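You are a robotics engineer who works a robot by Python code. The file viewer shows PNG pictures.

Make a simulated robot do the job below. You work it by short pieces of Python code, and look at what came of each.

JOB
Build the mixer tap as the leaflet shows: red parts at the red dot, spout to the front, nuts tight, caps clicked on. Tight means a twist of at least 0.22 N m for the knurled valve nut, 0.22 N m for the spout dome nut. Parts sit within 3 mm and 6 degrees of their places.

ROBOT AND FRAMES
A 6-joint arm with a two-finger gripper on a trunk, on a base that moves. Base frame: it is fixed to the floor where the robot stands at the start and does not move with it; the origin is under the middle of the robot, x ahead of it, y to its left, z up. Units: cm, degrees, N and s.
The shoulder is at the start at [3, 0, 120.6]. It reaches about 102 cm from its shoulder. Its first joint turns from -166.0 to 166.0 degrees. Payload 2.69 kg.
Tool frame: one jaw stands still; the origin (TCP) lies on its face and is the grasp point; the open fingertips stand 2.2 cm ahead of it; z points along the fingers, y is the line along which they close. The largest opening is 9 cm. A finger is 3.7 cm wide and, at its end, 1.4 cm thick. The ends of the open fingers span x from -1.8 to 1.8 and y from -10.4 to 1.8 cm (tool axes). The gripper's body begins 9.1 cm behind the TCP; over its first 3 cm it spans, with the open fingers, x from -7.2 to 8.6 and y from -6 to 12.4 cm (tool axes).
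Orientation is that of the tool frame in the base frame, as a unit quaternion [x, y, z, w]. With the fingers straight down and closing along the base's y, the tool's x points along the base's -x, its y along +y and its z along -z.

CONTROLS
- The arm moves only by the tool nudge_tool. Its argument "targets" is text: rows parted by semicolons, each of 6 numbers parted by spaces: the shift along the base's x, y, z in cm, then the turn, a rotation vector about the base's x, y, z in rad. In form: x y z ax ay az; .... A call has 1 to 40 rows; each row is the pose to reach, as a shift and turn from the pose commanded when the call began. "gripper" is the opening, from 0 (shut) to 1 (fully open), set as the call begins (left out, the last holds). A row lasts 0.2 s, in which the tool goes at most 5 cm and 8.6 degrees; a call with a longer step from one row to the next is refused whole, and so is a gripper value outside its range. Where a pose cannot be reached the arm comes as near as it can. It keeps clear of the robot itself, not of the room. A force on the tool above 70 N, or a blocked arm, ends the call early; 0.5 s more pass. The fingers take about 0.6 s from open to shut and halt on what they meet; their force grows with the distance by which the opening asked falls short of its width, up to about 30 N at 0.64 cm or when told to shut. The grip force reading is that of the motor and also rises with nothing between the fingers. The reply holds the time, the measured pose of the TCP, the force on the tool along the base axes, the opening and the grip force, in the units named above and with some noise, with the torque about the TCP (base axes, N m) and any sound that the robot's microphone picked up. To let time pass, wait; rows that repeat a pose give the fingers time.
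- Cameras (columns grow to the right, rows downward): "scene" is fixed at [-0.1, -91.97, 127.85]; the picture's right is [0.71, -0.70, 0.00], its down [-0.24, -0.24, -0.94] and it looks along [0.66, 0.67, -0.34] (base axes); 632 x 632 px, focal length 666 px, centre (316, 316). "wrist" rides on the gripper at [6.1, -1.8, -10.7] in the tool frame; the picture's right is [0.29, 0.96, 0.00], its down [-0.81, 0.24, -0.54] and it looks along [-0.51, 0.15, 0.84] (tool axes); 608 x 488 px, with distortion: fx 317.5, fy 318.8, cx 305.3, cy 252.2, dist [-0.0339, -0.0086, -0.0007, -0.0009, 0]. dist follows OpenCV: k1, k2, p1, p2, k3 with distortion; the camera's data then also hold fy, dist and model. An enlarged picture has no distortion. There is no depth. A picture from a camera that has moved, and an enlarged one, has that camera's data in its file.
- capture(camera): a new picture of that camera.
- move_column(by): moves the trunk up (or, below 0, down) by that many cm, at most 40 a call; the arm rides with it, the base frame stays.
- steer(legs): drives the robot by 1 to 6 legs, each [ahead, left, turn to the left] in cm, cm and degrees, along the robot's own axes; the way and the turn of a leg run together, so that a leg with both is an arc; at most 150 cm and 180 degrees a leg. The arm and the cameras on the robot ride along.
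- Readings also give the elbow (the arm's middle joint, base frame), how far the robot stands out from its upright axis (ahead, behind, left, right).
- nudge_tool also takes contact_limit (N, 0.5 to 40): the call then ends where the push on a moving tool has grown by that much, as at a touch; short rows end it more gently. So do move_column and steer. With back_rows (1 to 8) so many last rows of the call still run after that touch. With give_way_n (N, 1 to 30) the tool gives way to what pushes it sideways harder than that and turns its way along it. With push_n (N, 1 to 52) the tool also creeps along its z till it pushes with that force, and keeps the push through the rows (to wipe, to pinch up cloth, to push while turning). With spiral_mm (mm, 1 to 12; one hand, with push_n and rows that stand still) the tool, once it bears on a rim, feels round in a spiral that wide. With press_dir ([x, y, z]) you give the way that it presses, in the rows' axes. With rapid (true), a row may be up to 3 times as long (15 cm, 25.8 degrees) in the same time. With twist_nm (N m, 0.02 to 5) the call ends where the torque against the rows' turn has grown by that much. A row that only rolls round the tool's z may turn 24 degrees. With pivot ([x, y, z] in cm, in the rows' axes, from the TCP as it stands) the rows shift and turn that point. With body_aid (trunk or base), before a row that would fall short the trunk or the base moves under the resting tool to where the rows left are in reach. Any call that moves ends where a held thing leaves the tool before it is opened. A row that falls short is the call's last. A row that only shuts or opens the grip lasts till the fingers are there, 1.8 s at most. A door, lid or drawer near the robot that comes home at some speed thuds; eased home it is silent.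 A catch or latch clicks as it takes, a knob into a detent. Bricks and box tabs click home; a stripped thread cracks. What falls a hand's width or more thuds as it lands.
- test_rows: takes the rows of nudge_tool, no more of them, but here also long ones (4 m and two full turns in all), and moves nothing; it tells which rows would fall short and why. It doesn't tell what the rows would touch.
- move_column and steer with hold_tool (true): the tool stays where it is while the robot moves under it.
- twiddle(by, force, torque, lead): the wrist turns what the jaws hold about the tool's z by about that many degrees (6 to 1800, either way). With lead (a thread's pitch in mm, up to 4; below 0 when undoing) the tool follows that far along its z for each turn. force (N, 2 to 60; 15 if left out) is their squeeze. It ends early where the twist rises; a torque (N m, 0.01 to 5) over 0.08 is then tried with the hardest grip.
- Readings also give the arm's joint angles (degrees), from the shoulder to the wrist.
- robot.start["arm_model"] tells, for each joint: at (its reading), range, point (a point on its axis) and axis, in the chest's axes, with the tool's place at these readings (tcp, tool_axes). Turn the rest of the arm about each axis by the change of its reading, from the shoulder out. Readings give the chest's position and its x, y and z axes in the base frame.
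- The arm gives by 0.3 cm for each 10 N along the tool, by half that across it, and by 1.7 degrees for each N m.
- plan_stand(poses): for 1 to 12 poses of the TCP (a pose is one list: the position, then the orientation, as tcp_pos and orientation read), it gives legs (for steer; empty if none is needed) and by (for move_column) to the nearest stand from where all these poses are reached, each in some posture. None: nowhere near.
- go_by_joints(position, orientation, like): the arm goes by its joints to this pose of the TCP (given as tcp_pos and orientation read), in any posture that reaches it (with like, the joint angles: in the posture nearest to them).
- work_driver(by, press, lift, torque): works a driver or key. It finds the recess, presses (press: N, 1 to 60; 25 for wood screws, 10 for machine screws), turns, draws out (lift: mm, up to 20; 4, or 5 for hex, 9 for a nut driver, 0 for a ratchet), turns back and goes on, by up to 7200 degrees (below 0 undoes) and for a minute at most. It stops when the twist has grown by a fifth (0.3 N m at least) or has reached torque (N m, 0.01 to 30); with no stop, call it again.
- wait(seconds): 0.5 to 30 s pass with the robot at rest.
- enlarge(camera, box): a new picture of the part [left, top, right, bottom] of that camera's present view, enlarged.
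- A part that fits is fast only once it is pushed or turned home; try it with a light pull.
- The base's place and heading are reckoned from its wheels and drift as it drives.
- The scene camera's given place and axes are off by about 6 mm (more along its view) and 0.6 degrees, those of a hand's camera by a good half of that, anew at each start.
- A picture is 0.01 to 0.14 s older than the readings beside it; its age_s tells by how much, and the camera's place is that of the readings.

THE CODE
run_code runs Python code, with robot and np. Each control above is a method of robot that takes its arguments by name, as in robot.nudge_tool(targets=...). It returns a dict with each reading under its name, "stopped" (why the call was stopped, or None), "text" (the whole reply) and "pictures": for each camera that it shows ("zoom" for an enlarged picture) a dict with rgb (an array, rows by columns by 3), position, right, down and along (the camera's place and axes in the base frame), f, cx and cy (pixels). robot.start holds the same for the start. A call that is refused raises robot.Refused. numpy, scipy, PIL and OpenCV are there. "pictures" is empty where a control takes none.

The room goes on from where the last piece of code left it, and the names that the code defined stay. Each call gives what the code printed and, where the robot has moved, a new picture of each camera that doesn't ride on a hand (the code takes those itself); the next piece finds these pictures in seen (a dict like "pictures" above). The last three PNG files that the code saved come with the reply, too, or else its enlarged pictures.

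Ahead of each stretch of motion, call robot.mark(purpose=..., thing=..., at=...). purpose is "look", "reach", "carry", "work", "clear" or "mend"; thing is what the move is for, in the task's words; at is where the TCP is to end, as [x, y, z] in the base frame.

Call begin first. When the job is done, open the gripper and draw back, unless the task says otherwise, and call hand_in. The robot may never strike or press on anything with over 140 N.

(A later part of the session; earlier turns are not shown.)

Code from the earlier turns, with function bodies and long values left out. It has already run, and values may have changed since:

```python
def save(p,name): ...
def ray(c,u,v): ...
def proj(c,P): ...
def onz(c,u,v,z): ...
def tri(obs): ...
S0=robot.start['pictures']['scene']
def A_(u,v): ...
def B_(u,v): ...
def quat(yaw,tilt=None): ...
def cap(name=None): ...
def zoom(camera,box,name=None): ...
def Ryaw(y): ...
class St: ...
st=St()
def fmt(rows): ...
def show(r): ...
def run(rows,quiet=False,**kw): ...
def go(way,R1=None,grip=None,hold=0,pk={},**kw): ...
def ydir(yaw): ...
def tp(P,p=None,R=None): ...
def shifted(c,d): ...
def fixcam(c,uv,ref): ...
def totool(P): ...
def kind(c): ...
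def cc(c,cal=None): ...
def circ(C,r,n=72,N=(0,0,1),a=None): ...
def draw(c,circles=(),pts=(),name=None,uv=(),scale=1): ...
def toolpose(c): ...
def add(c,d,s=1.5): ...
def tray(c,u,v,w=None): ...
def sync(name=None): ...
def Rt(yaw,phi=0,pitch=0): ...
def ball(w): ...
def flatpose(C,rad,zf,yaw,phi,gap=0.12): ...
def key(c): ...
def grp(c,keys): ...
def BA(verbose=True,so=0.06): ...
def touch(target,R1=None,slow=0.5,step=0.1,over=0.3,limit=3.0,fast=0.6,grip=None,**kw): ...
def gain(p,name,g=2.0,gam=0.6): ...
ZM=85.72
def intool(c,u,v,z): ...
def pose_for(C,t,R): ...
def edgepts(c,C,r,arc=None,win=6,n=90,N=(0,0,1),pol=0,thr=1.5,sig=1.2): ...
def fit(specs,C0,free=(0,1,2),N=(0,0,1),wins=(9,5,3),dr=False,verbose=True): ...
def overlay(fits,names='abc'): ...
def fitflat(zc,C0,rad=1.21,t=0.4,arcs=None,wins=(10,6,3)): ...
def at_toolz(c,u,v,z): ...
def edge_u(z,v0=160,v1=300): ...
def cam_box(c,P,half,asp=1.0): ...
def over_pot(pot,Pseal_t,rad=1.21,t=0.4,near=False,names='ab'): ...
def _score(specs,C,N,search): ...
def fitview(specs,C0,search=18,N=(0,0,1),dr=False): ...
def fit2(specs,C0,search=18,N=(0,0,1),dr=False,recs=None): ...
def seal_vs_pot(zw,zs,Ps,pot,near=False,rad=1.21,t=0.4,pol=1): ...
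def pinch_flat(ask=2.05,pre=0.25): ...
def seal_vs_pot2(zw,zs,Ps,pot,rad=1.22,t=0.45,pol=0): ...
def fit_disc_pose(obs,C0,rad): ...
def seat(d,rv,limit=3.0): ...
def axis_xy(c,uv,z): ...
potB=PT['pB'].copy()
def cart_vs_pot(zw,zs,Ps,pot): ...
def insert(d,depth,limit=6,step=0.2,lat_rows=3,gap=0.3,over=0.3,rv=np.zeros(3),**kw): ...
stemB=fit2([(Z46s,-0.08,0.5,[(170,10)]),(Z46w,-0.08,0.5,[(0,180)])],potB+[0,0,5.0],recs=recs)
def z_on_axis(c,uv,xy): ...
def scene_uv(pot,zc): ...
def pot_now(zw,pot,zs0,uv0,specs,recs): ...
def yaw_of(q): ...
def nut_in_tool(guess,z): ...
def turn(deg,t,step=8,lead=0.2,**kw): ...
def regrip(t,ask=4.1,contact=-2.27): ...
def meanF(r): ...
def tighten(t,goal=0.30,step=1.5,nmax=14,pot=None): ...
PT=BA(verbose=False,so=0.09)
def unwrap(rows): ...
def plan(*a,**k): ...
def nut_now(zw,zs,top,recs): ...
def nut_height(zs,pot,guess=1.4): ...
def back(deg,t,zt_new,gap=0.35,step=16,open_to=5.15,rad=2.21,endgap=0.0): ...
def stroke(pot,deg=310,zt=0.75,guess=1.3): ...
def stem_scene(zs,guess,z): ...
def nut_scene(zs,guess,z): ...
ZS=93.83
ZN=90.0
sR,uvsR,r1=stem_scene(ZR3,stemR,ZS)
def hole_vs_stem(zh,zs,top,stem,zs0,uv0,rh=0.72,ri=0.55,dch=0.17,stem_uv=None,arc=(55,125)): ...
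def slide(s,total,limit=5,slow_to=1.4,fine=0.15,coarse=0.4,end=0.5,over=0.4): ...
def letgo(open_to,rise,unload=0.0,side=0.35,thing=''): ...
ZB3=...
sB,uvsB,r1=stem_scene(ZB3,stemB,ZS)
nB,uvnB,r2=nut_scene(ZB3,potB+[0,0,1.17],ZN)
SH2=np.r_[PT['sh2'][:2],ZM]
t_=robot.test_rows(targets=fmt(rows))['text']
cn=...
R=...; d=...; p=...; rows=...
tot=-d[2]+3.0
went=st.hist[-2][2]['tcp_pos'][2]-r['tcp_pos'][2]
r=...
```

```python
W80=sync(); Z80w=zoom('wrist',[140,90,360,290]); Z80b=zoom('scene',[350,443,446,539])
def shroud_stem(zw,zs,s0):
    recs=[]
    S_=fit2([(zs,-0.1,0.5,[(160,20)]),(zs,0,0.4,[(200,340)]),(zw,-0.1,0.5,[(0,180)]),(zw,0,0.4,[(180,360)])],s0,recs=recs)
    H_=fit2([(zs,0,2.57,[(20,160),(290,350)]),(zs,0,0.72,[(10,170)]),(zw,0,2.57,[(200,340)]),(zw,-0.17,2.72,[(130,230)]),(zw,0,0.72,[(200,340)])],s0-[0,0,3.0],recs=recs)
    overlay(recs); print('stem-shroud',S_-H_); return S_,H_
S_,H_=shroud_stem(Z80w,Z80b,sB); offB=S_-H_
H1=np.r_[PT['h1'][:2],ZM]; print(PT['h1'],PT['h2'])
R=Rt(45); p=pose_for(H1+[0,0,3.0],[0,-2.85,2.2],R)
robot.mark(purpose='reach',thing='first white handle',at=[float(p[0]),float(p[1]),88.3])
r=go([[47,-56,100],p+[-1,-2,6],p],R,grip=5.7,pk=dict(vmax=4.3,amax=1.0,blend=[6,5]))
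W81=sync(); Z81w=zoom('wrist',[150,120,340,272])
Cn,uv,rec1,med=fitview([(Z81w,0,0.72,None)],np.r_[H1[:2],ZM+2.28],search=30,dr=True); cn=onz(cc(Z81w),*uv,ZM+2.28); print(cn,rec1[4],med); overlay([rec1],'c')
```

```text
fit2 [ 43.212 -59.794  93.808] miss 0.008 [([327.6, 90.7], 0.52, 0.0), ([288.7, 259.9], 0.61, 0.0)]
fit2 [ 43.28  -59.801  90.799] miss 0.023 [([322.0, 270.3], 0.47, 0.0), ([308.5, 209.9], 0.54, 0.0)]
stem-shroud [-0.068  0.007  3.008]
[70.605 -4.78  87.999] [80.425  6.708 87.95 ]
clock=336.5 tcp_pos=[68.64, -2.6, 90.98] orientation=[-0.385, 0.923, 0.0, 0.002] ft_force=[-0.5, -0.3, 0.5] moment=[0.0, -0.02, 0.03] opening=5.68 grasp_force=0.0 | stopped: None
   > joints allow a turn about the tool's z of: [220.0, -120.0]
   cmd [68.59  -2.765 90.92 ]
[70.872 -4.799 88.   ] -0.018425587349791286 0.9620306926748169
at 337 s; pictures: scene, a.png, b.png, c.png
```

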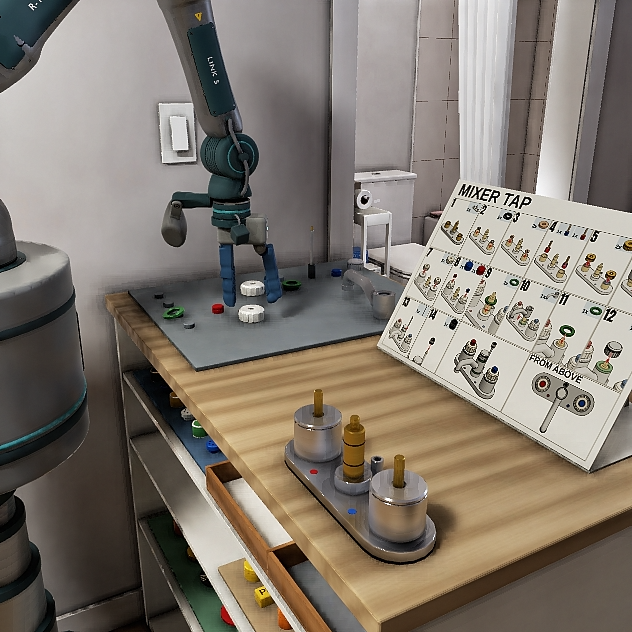

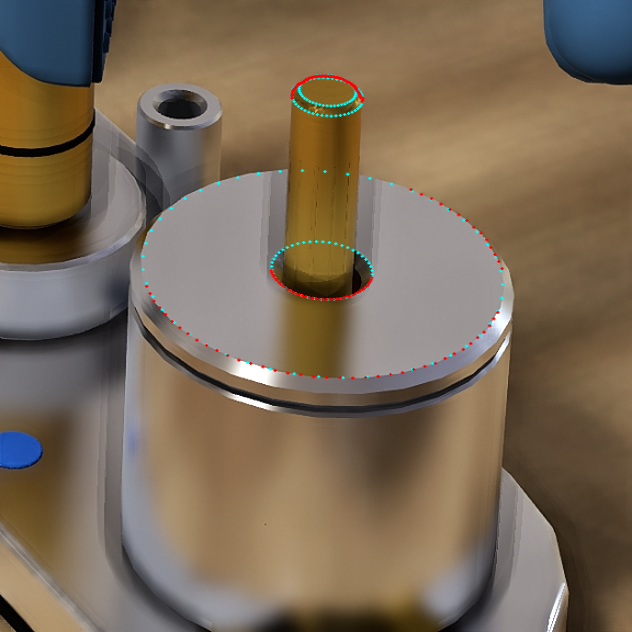

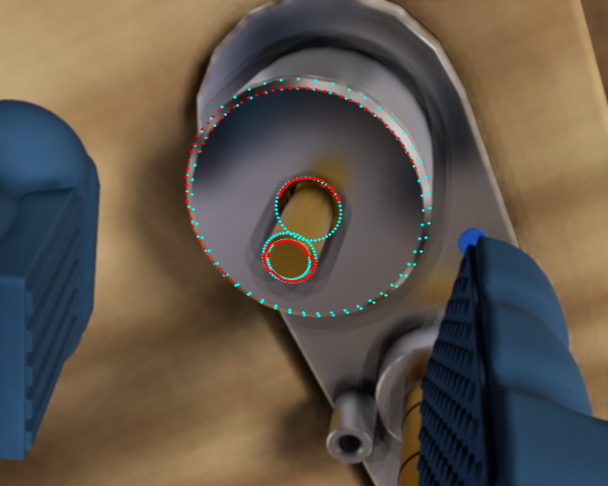

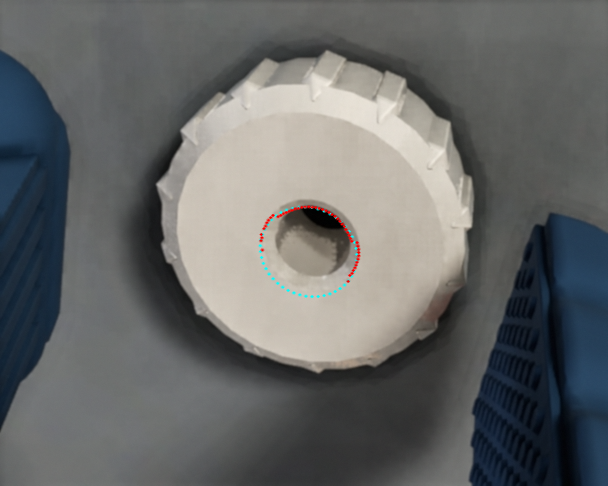

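```python
Cn,uv,rec1,med=fitview([(Z81w,0,1.9,[(40,340)])],np.r_[H1[:2],ZM+2.28],search=30,dr=True); cn=onz(cc(Z81w),*uv,ZM+2.28); print(cn,rec1[4],med); RH=1.9+rec1[4]
ZR4=zoom('scene',[274,380,362,468])
sR,uvsR,r1=stem_scene(ZR4,sR,ZS)
_,uvhR,r2,m=fitview([(ZR4,0,2.57,[(20,160),(290,350),(190,250)]),(ZR4,0,0.72,[(10,170)])],sR-[0,0,3.0]); hR=onz(cc(ZR4),*uvhR,ZS-3.008); offR=sR-hR; print(sR,offR)
p=pose_for(np.r_[cn[:2],ZM+0.35],[0,-2.48,2.2],R); print(p-st.p)
r=go([p+[0,0,1.8],p],R,pk=dict(vmax=1.1,amax=0.5,blend=0.5),contact_limit=5)
sync()
if r['stopped'] is None:
    r=run([[0,0,0,0,0,0]]*3,gripper=3.8/9)
    W82=cap(); Z82w=zoom('wrist',[150,150,340,302])
    Cn,uv,rec1,med=fitview([(Z82w,0,RH,[(40,340)])],cn,search=25); h_top=intool(Z82w,*uv,ZM+2.28); print(h_top,med); overlay([rec1],'c')
    if r['grasp_force']>15 and r['opening']>4.2:
        R=Rt(45); p=pose_for(sR+[0,0,2.28+1.3],h_top,R)
        robot.mark(purpose='carry',thing='first white handle',at=[float(p[0]),float(p[1]),93.4])
        r=go([st.p+[0,0,5],p+[2,3.5,1.0],p],R,pk=dict(vmax=4.0,amax=0.9,blend=[3.5,3]))
        W83=sync(); top=st.p+st.R.apply(h_top)
        Z83w=zoom('wrist',[150,80,380,310]); Z83s=zoom('scene',cam_box(S0,sR+[0,0,0.7],44))
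        for z,n in ((Z83w,'a.png'),(Z83s,'b.png')): draw(z,[(top,RH),(top-[0,0,2.28],2.2),(hR,2.57),(sR,0.5)],name=n)
```

```text
[70.778 -4.874 88.   ] 0.034446251341977416 0.21838155220887792
[ 47.518 -44.778  93.83 ] [ 0.025 -0.03   3.008]
[ 0.346 -0.215 -2.786]
clock=338.2 tcp_pos=[68.97, -2.74, 88.18] orientation=[-0.381, 0.925, 0.001, -0.001] ft_force=[0.7, 0.0, -0.7] moment=[0.0, 0.02, 0.01] opening=5.68 grasp_force=0.1 | stopped: None
   > joints allow a turn about the tool's z of: [220.0, -120.0]
   cmd [69.025 -3.12  88.27 ]
clock=339.4 tcp_pos=[68.95, -2.73, 88.23] orientation=[-0.381, 0.925, 0.001, -0.002] ft_force=[-0.5, -0.2, 0.3] moment=[0.01, -0.03, 0.01] opening=4.35 grasp_force=29.0 | stopped: None
   > mean force: [-0.1, 0.07, 0.33]
   > joints allow a turn about the tool's z of: [220.0, -120.0]
   cmd [68.863 -2.883 88.095]
[-0.145 -2.406  0.261] 1.6944860500283734
clock=343.5 tcp_pos=[45.73, -43.11, 97.73] orientation=[-0.381, 0.925, -0.001, 0.0] ft_force=[0.0, -0.6, -1.3] moment=[0.0, 0.01, 0.02] opening=4.35 grasp_force=29.3 | stopped: None
   > joints allow a turn about the tool's z of: [280.0, -60.0]
   cmd [ 45.714 -43.179  97.671]
at 343 s; pictures: scene, c.png, a.png, b.png
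```

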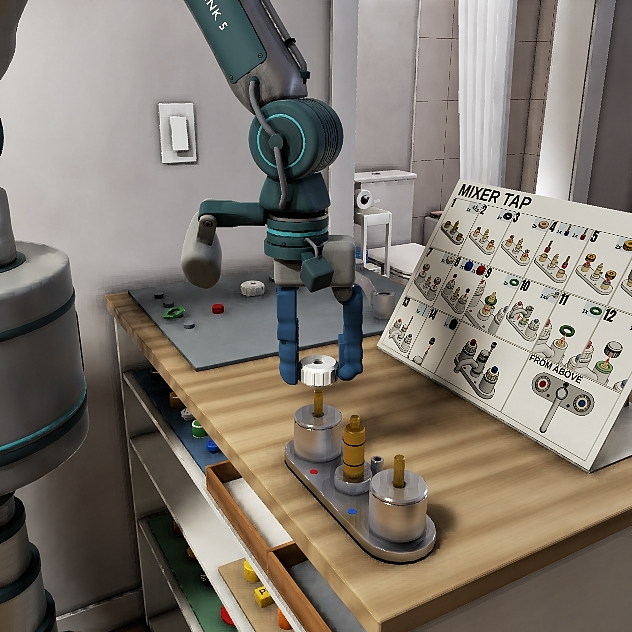

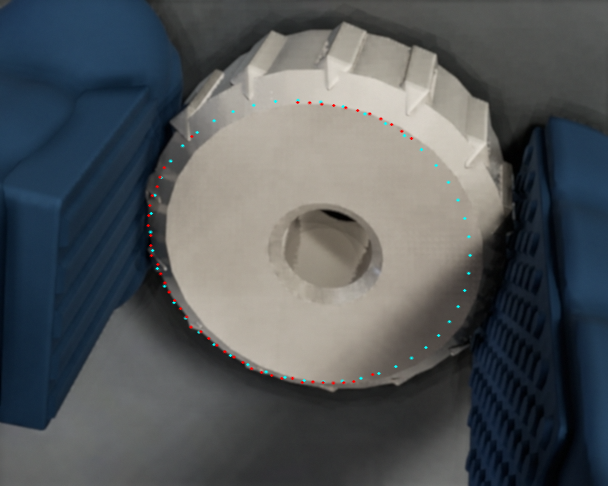

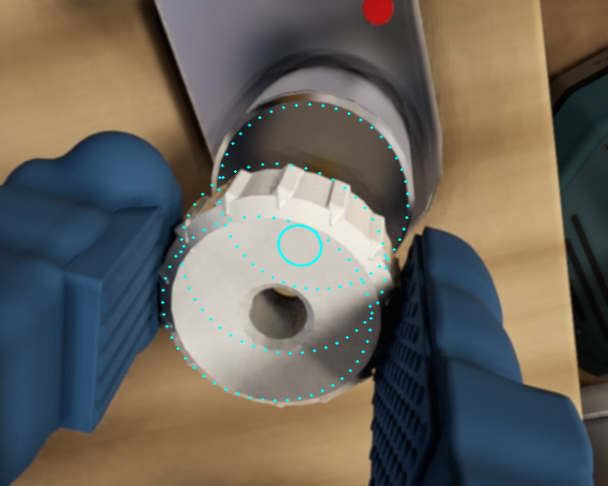

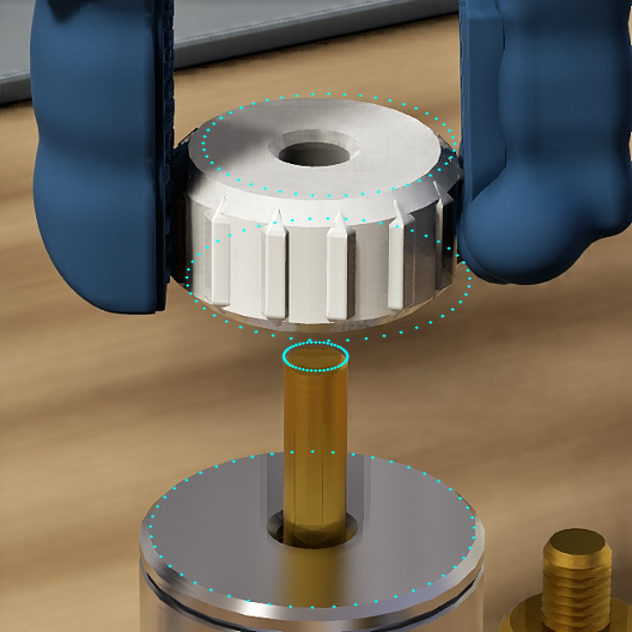

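```python
def handle_vs_stem(zw,zs,uvw,uvs,s0,h0,off,search=7):
    recs=[]; G,_=tri([(cc(zs),*uvs),(cc(zw),*uvw)])
    Gs=[onz(cc(zs),*uvs,G[2]),onz(cc(zw),*uvw,G[2])]
    H=fit2([(zs,0,1.9,[(150,30)]),(zs,0,0.72,None),(zs,-0.17,0.55,[(200,340)]),(zw,0,1.9,None),(zw,0,0.72,None)],np.array(Gs),recs=recs,search=search)
    Sh=fit2([(zs,0,2.57,[(20,160),(290,350),(190,250)]),(zs,0,0.72,[(10,170)]),(zw,0,2.57,[(200,340)]),(zw,-0.17,2.72,[(200,340)])],h0,recs=recs)
    overlay(recs); d=Sh+off-(H-[0,0,2.28]); print('stem tip - bore mouth',d); return H,Sh,d
H,Sh,d=handle_vs_stem(Z83w,Z83s,(277,312),(314,146),sR,hR,offR)
print(st.R.inv().apply(H-st.p))
```

```text
fit2 [ 47.506 -44.781  97.418] miss 0.061 [([314.0, 146.8], 0.68, 0.0), ([276.8, 318.2], 1.31, 0.0)]
fit2 [ 47.427 -44.847  90.885] miss 0.05 [([312.4, 527.1], 0.25, 0.0), ([312.9, 200.2], 0.48, 0.0)]
stem tip - bore mouth [-0.054 -0.095 -1.245]
[-0.172 -2.208  0.327]
at 343 s; pictures: a.png, b.png
```

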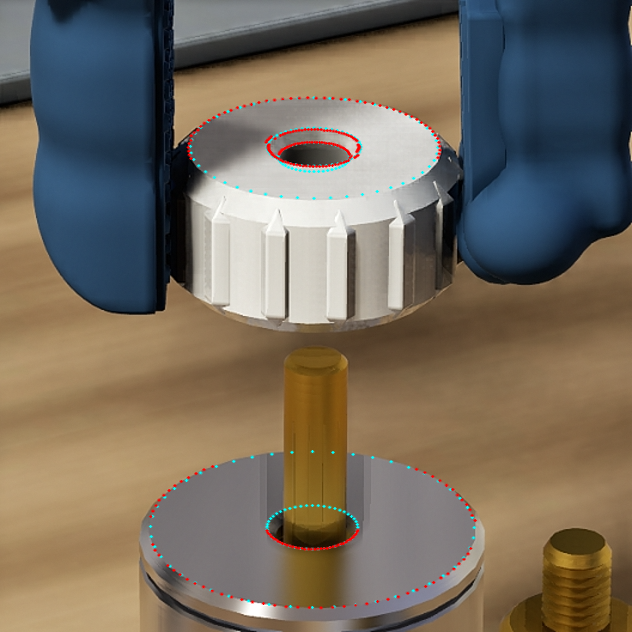

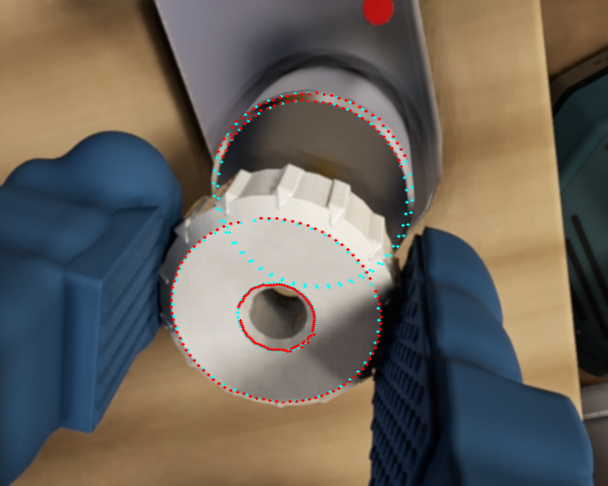

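```python
robot.mark(purpose='work',thing='first white handle',at=[float(st.p[0]),float(st.p[1]),93.4])
tot=-d[2]+3.0; zr=st.last['tcp_pos'][2]
r=slide(d*0.9,tot,limit=7,slow_to=1.9)
sync(); Z84s=zoom('scene',cam_box(S0,sR+[0,0,-1],44),'a.png')
```

```text
clock=349.1 tcp_pos=[45.76, -43.23, 93.24] orientation=[-0.381, 0.925, -0.001, 0.0] ft_force=[-0.5, 0.3, 1.5] moment=[0.0, -0.02, 0.02] opening=4.35 grasp_force=29.5 | stopped: stopped in row 24: the force on the tool changed by as much as was asked; the commanded pose now lies on the row's line, as far along as the tool got
   > joints allow a turn about the tool's z of: [280.0, -60.0]
   > stopped in row 24: the force on the tool changed by as much as was asked; the commanded pose now lies on the row's line, as far along as the tool got
   cmd [ 45.76 -43.23  93.24]
   went down 4.49 of 4.25
at 349 s; pictures: scene, a.png
```

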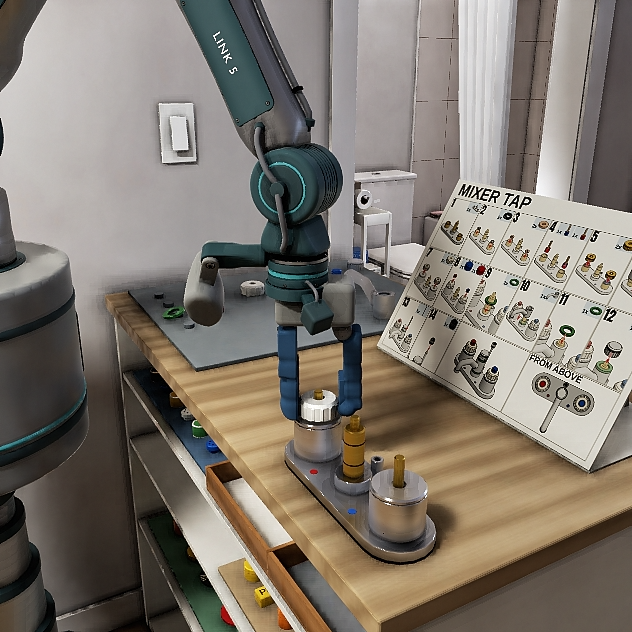

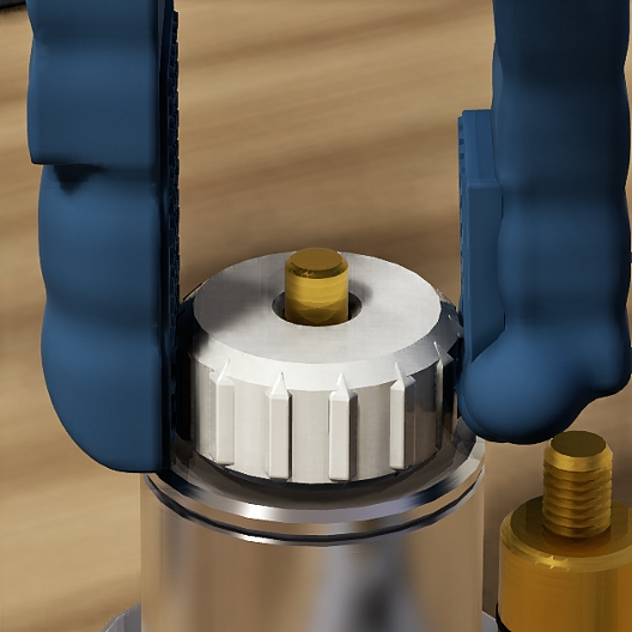

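```python
z0=st.last['tcp_pos'][2]
r=run([[0,0,-z,0,0,0] for z in (0.3,0.6,0.6)]); print('sank',z0-r['tcp_pos'][2])
if z0-r['tcp_pos'][2]<0.15 and 'click' not in r['text']:
    r=letgo(5.6,4.0,unload=0.55,thing='first white handle')
    W85=st.c; Z85w=zoom('wrist',[140,90,360,290]); Z85s=zoom('scene',[274,370,362,458],'a.png')
    H2=np.r_[PT['h2'][:2],ZM]
    R=Rt(52); p=pose_for(H2+[0,0,3.0],[0,-2.75,2.2],R)
    robot.mark(purpose='reach',thing='second white handle',at=[float(p[0]),float(p[1]),88.3])
    r=go([[49,-37,99],p+[-1,-2,5],p],R,pk=dict(vmax=4.3,amax=1.0,blend=[4,4]))
    W86=sync('b.png'); Z86w=zoom('wrist',[150,120,340,272])
    Cn,uv,rec1,med=fitview([(Z86w,0,1.92,[(40,340)]),(Z86w,0,0.72,[(180,360)])],np.r_[H2[:2],ZM+2.24],search=30); cn=onz(cc(Z86w),*uv,ZM+2.24); print(cn,med); overlay([rec1],'c')
```

```text
clock=349.7 tcp_pos=[45.75, -43.22, 93.23] orientation=[-0.383, 0.924, -0.003, 0.001] ft_force=[0.2, 0.6, 16.4] moment=[-0.03, -0.07, 0.06] opening=4.35 grasp_force=29.5 | stopped: None
   > joints allow a turn about the tool's z of: [280.0, -60.0]
   cmd [ 45.735 -43.274  92.721]
sank 0.009999999999990905
clock=352.0 tcp_pos=[45.36, -43.08, 97.21] orientation=[-0.382, 0.924, 0.0, 0.001] ft_force=[-0.2, -0.6, -0.4] moment=[0.01, 0.02, 0.02] opening=5.56 grasp_force=0.1 | stopped: None
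   > joints allow a turn about the tool's z of: [280.0, -60.0]
   cmd [ 45.488 -43.026  97.271]
clock=356.5 tcp_pos=[78.4, 8.6, 91.25] orientation=[-0.438, 0.899, 0.002, -0.002] ft_force=[0.0, 0.2, -0.6] moment=[0.03, 0.03, -0.02] opening=5.56 grasp_force=0.1 | stopped: None
   > joints allow a turn about the tool's z of: [220.0, -120.0]
   cmd [78.258  8.401 90.92 ]
[80.518  6.884 87.96 ] 0.7359898379061769
at 356 s; pictures: scene, a.png, b.png, c.png
```

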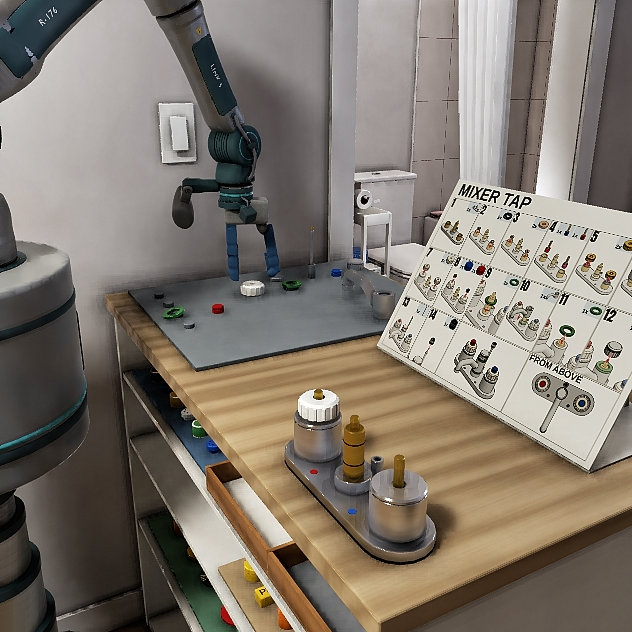

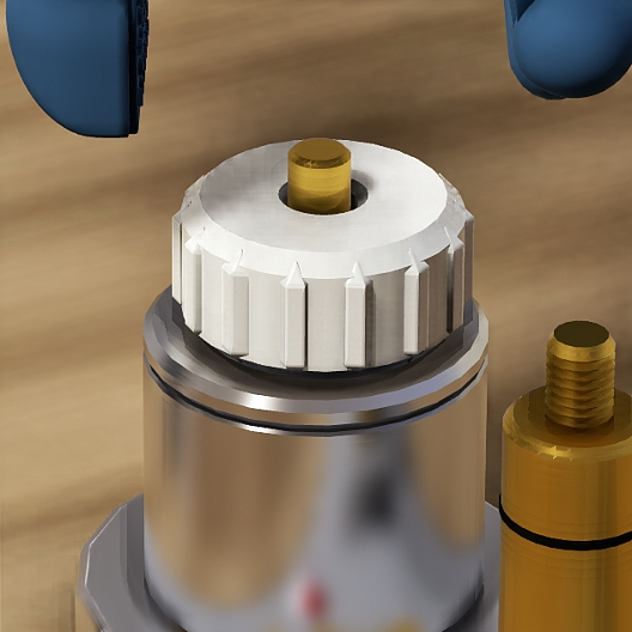

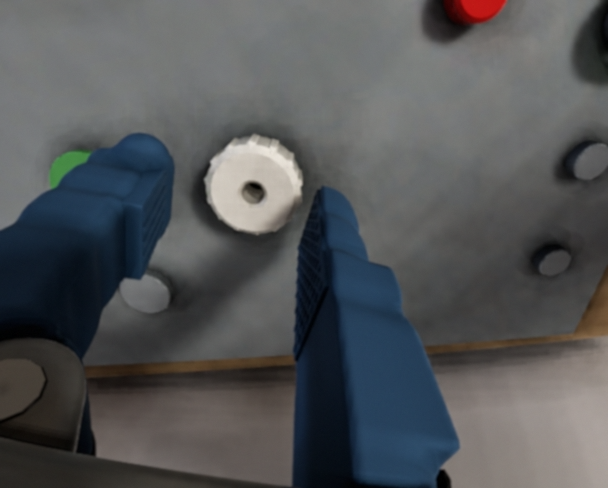

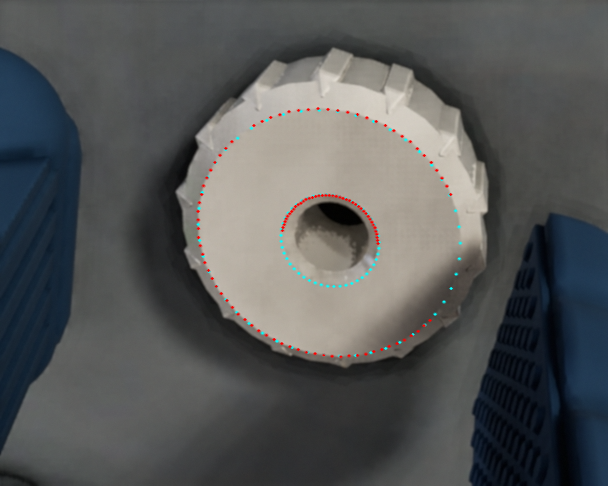

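```python
ZB4=zoom('scene',[350,443,446,539]); sB,uvsB,r1=stem_scene(ZB4,sB,ZS); hB=sB-offB
p=pose_for(np.r_[cn[:2],ZM+0.35],[0,-2.42,2.2],R); print(p-st.p)
r=go([p+[0,0,1.8],p],R,pk=dict(vmax=1.1,amax=0.5,blend=0.5),contact_limit=5)
sync()
if r['stopped'] is None:
    r=run([[0,0,0,0,0,0]]*3,gripper=3.8/9)
    W87=cap(); Z87w=zoom('wrist',[150,150,340,302]); pw,Rw=toolpose(W87)
    g=intool(Z87w,*proj(cc(Z87w),cn),ZM+2.24); g[1]=-2.21
    Cn,uv,rec1,med=fitview([(Z87w,0,1.9,[(40,340)]),(Z87w,0,0.72,[(180,360)])],pw+Rw.apply(g),search=8); h_top=intool(Z87w,*uv,ZM+2.24); print(h_top,med); overlay([rec1],'c')
    if r['grasp_force']>15 and r['opening']>4.2:
        R=Rt(37); p=pose_for(sB+[0,0,2.24+1.3],h_top,R)
        robot.mark(purpose='carry',thing='second white handle',at=[float(p[0]),float(p[1]),93.3])
        r=go([st.p+[0,0,6],p+[10,4,1.6],p+[0,0,1.0],p],R,pk=dict(vmax=4.2,amax=0.9,blend=[3.5,8,0.8]))
        W88=sync(); top=st.p+st.R.apply(h_top)
        Z88w=zoom('wrist',[150,80,380,310]); Z88s=zoom('scene',cam_box(S0,sB+[0,0,0.7],52))
        H,Sh,d=handle_vs_stem(Z88w,Z88s,tuple(proj(cc(Z88w),top)),tuple(proj(cc(Z88s),top)),sB,hB,offB,search=14)
```

```text
[ 0.188 -0.096 -3.011]
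clock=358.3 tcp_pos=[78.63, 8.48, 88.18] orientation=[-0.437, 0.899, 0.0, 0.0] ft_force=[-0.3, -0.7, -0.2] moment=[-0.02, 0.0, 0.05] opening=5.56 grasp_force=0.1 | stopped: None
   > joints allow a turn about the tool's z of: [220.0, -120.0]
   cmd [78.611  8.374 88.27 ]
clock=359.4 tcp_pos=[78.62, 8.47, 88.17] orientation=[-0.438, 0.899, -0.001, -0.002] ft_force=[-0.4, 0.1, 1.1] moment=[0.03, -0.02, 0.0] opening=4.36 grasp_force=29.2 | stopped: None
   > mean force: [-0.09, 0.26, 0.58]
   > joints allow a turn about the tool's z of: [220.0, -120.0]
   cmd [78.533  8.298 88.174]
[ 0.081 -2.249  0.104] 1.2861972514199536
clock=364.9 tcp_pos=[41.89, -57.89, 97.3] orientation=[-0.315, 0.949, -0.005, -0.001] ft_force=[-0.6, 0.2, -0.7] moment=[0.01, 0.0, -0.03] opening=4.36 grasp_force=28.8 | stopped: None
   > joints allow a turn about the tool's z of: [280.0, -60.0]
   cmd [ 41.9   -57.969  97.474]
fit2 [ 43.218 -59.873  97.146] miss 0.037 [([326.7, 165.3], 0.47, 0.0), ([277.9, 311.5], 1.6, 0.0)]
fit2 [ 43.198 -59.897  90.886] miss 0.041 [([308.4, 521.7], 0.47, 0.0), ([312.9, 201.4], 0.29, 0.0)]
stem tip - bore mouth [-0.088 -0.017 -0.972]
at 365 s; pictures: scene, c.png, a.png, b.png
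```

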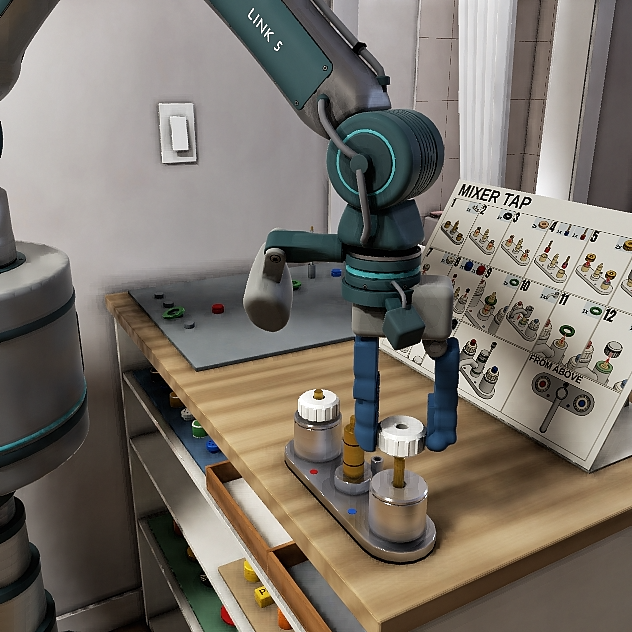

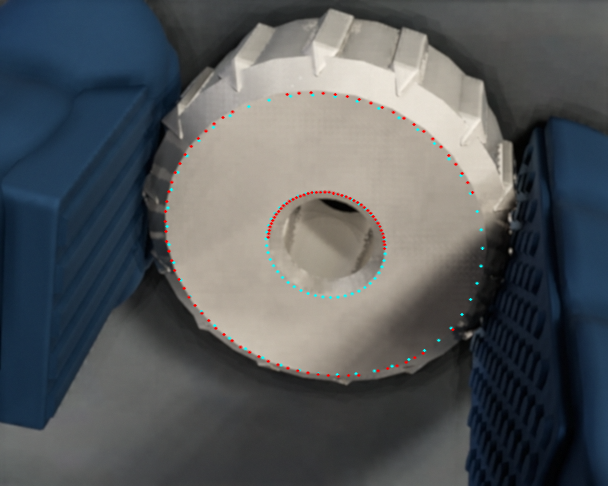

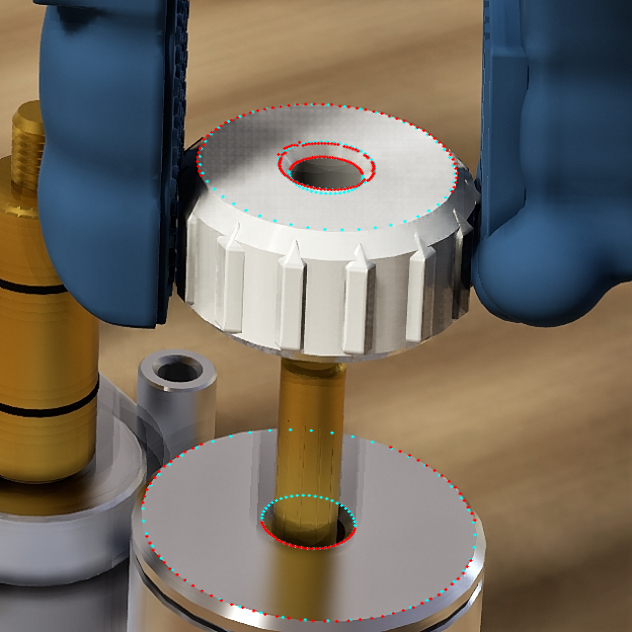

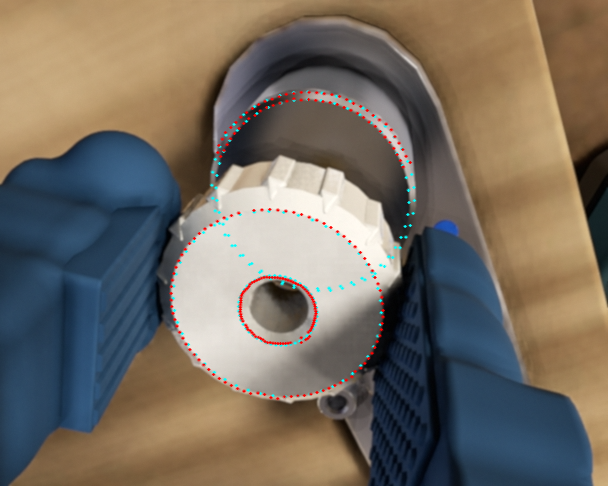

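```python
robot.mark(purpose='work',thing='second white handle',at=[float(st.p[0]),float(st.p[1]),93.2])
tot=-d[2]+3.08; zr=st.last['tcp_pos'][2]
r=slide(d*0.7,tot,limit=10,slow_to=1.6,over=0.6)
sync(); Z89s=zoom('scene',cam_box(S0,sB+[0,0,-1],52),'a.png')
if zr-r['tcp_pos'][2]>tot-0.22:
    r=letgo(5.2,4.0,thing='second white handle')
    W90=st.c; Z90w=zoom('wrist',[140,90,360,290]); Z90s=zoom('scene',[350,433,446,529],'b.png')
    Zrc=zoom('scene',[200,290,236,326],'c.png'); print(PT['rc'])
```

```text
clock=370.2 tcp_pos=[41.87, -57.95, 93.2] orientation=[-0.317, 0.949, -0.002, 0.0] ft_force=[0.2, 0.8, 3.1] moment=[-0.02, 0.01, 0.03] opening=4.36 grasp_force=29.5 | stopped: stopped in row 24: the force on the tool changed by as much as was asked; the commanded pose now lies on the row's line, as far along as the tool got
   > joints allow a turn about the tool's z of: [280.0, -60.0]
   > stopped in row 24: the force on the tool changed by as much as was asked; the commanded pose now lies on the row's line, as far along as the tool got
   cmd [ 41.87 -57.95  93.2 ]
   went down 4.1 of 4.05
clock=372.6 tcp_pos=[41.55, -57.7, 97.33] orientation=[-0.317, 0.949, -0.001, 0.0] ft_force=[0.0, 0.0, 0.2] moment=[0.02, 0.01, 0.0] opening=5.18 grasp_force=0.2 | stopped: None
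   > joints allow a turn about the tool's z of: [280.0, -60.0]
   cmd [ 41.682 -57.697  97.301]
[68.628  2.434 87.095]
at 373 s; pictures: scene, a.png, b.png, c.png
```

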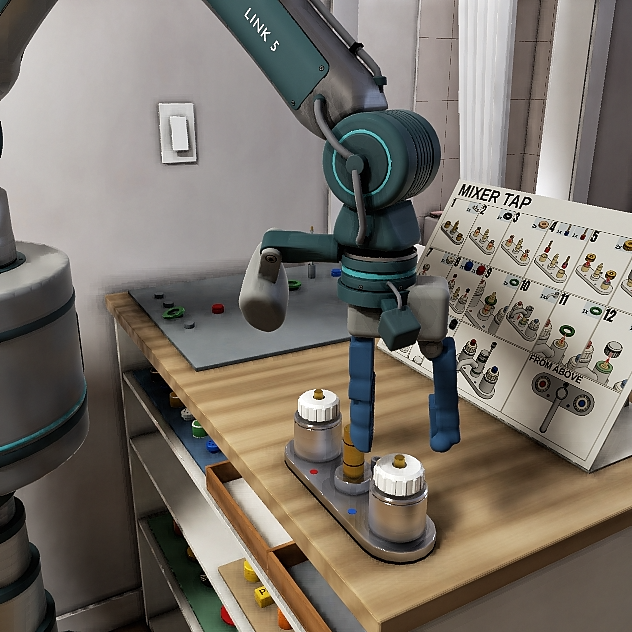

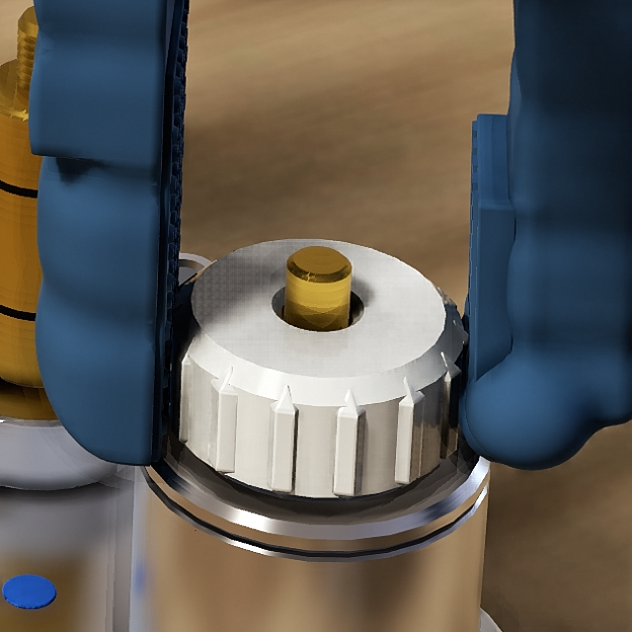

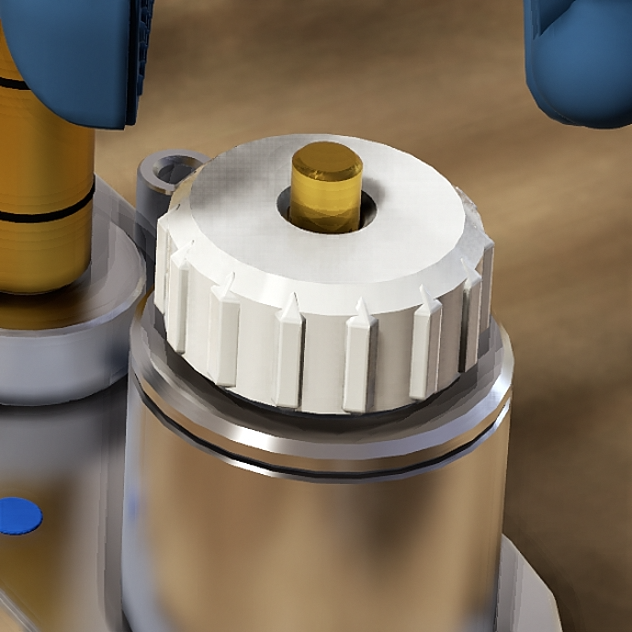

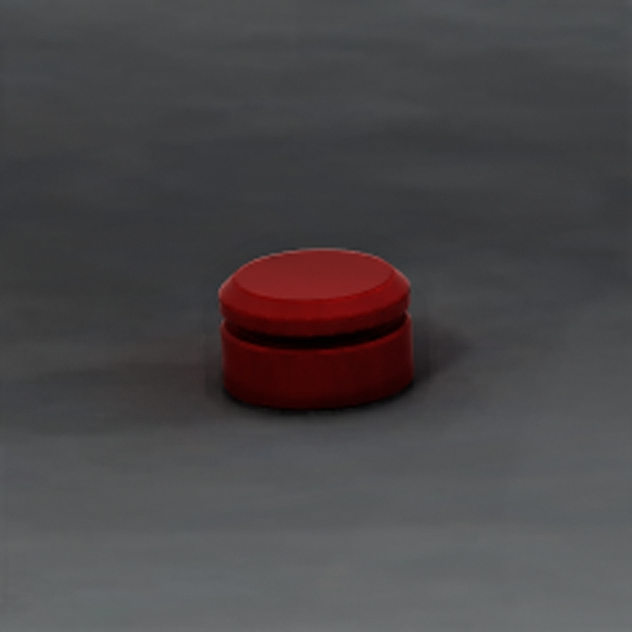

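```python
def handle_stem(zw,zs,s0):
    recs=[]
    S_=fit2([(zs,-0.1,0.5,[(160,20)]),(zs,0,0.4,[(200,340)]),(zw,-0.1,0.5,[(0,180)]),(zw,0,0.4,[(180,360)])],s0,recs=recs)
    G=[onz(cc(z),*proj(cc(z),r[1]-[0,0,0.8]),r[1][2]-0.8) for z,r in zip((zs,zw),recs)]
    H_=fit2([(zs,0,1.9,[(150,30)]),(zs,0,0.72,[(340,200)]),(zw,0,1.9,None),(zw,0,0.72,[(170,10)])],np.array(G),recs=recs,search=9)
    overlay(recs); print('stem-handle',S_-H_); return S_,H_
S_,H_=handle_stem(Z85w,Z85s,sR); hoffR=S_-H_
S_,H_=handle_stem(Z90w,Z90s,sB); hoffB=S_-H_
RCp=np.r_[PT['rc'][:2],ZM]
R=Rt(45,2.5); p=pose_for(RCp+[0,0,1.9],[0,-1.35,2.2],R)
robot.mark(purpose='reach',thing='red cap',at=[float(p[0]),float(p[1]),88.0])
r=go([[46,-55,100],p+[-1,-2,6.5],p],R,grip=2.75,pk=dict(vmax=4.3,amax=1.0,blend=[5,5]))
W91=sync(); Z91w=zoom('wrist',[215,140,355,252])
Cn,uv,rec1,med=fitview([(Z91w,-0.2,1.09,[(0,180)]),(Z91w,0,0.9,[(180,360)]),(Z91w,-1.28,1.09,[(230,330)])],RCp+[0,0,1.3],search=30,dr=True); cn=onz(cc(Z91w),*uv,ZM+1.3); print(cn,rec1[4],med); overlay([rec1],'c')
```

```text
fit2 [ 47.49  -44.778  93.849] miss 0.049 [([319.5, 148.2], 0.78, 0.0), ([309.2, 268.6], 1.06, 0.0)]
fit2 [ 47.581 -44.788  93.042] miss 0.035 [([323.4, 192.9], 0.72, 0.0), ([310.6, 254.4], 0.98, 0.0)]
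stem-handle [-0.091  0.011  0.807]
fit2 [ 43.279 -59.76   93.767] miss 0.015 [([327.7, 156.3], 0.51, 0.0), ([314.4, 252.7], 0.99, 0.0)]
fit2 [ 43.285 -59.785  92.972] miss 0.019 [([326.7, 205.3], 0.78, 0.0), ([318.6, 237.6], 1.29, 0.0)]
stem-handle [-0.006  0.025  0.795]
clock=378.0 tcp_pos=[67.74, 3.53, 89.75] orientation=[-0.381, 0.924, 0.019, -0.007] ft_force=[0.2, -0.8, -0.4] moment=[-0.02, 0.01, 0.01] opening=2.77 grasp_force=0.1 | stopped: None
   > joints allow a turn about the tool's z of: [220.0, -120.0]
   cmd [67.742  3.32  89.877]
[68.669  2.833 87.02 ] 0.013861549521442277 1.2115983315737757
at 378 s; pictures: scene, a.png, b.png, c.png
```

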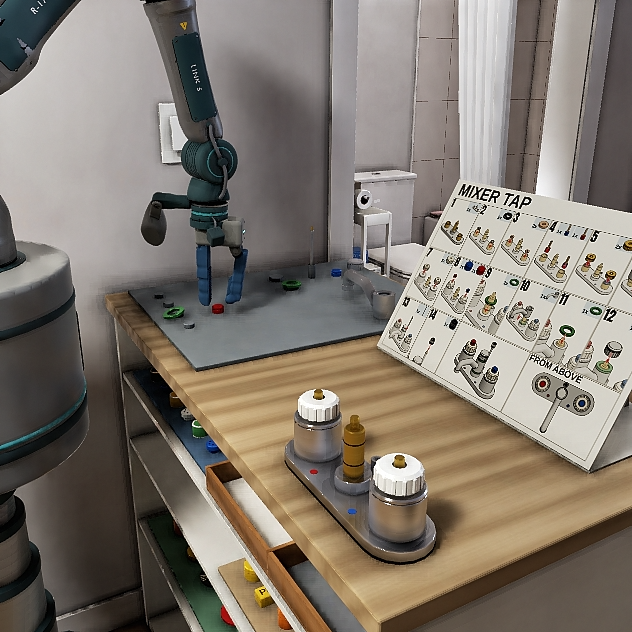

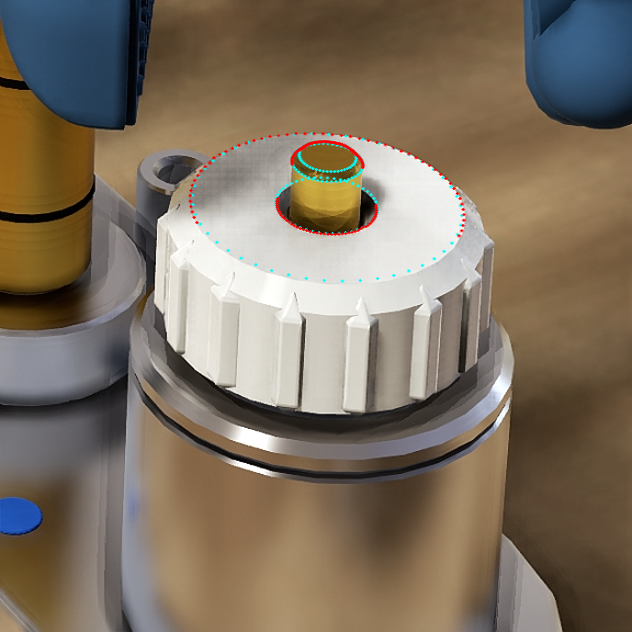

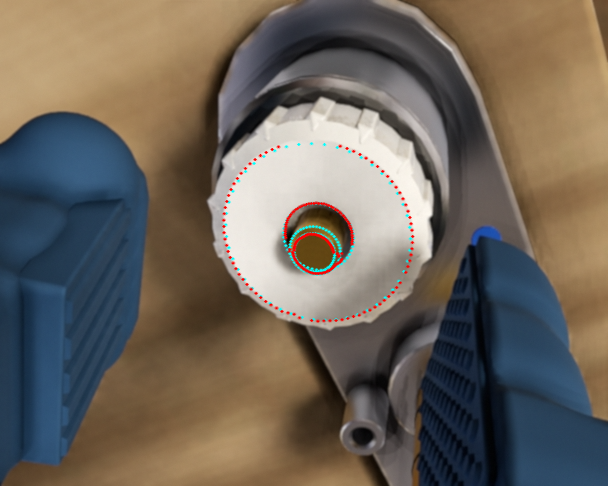

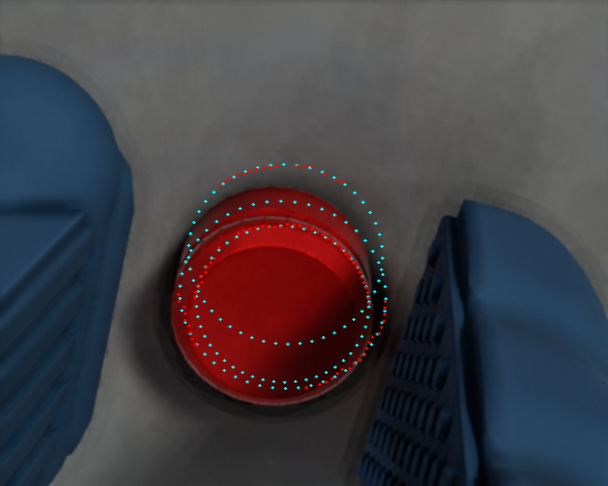

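```python
def cap_fit(zw,G,search=8,dr=False):
    return fitview([(zw,-0.2,1.09,[(40,200)]),(zw,0,0.9,[(200,330)]),(zw,-1.28,1.09,[(230,320)])],G,search=search,dr=dr)
Cn,uv,rec1,med=cap_fit(Z91w,onz(cc(Z91w),270,322,ZM+1.3),dr=True); cn=onz(cc(Z91w),*uv,ZM+1.3); print(cn,rec1[4],med); overlay([rec1],'a')
if med<1.0:
    p=pose_for(np.r_[cn[:2],ZM+0.1],[0,-1.24,2.2],R); d=p-st.p; rv=(R*st.R.inv()).as_rotvec(); print(d)
    r=seat(d,rv,limit=2.5)
    W92=sync(); print(st.p); Z92w=zoom('wrist',[215,170,355,282])
    Cn,uv,rec1,med=cap_fit(Z92w,cn,search=22); print(intool(Z92w,*uv,ZM+1.3),med); overlay([rec1],'b')
    Z92s=zoom('scene',[195,283,241,329],'c.png')
```

```text
[68.895  2.97  87.02 ] 0.019330496449114408 0.6072821938513386
[ 0.365  0.328 -1.82 ]
clock=380.4 tcp_pos=[67.86, 3.71, 87.98] orientation=[-0.383, 0.924, 0.019, -0.006] ft_force=[0.4, 0.2, 0.2] moment=[-0.03, -0.01, -0.01] opening=2.77 grasp_force=0.1 | stopped: stopped in row 9: the force on the tool changed by as much as was asked; the commanded pose now lies on the row's line, as far along as the tool got
   > joints allow a turn about the tool's z of: [220.0, -120.0]
   > stopped in row 9: the force on the tool changed by as much as was asked; the commanded pose now lies on the row's line, as far along as the tool got
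   cmd [67.86  3.71 87.98]
[67.946  3.583 87.967]
[-0.088 -1.153  0.901] 1.2406692042619205
at 380 s; pictures: scene, a.png, b.png, c.png
```

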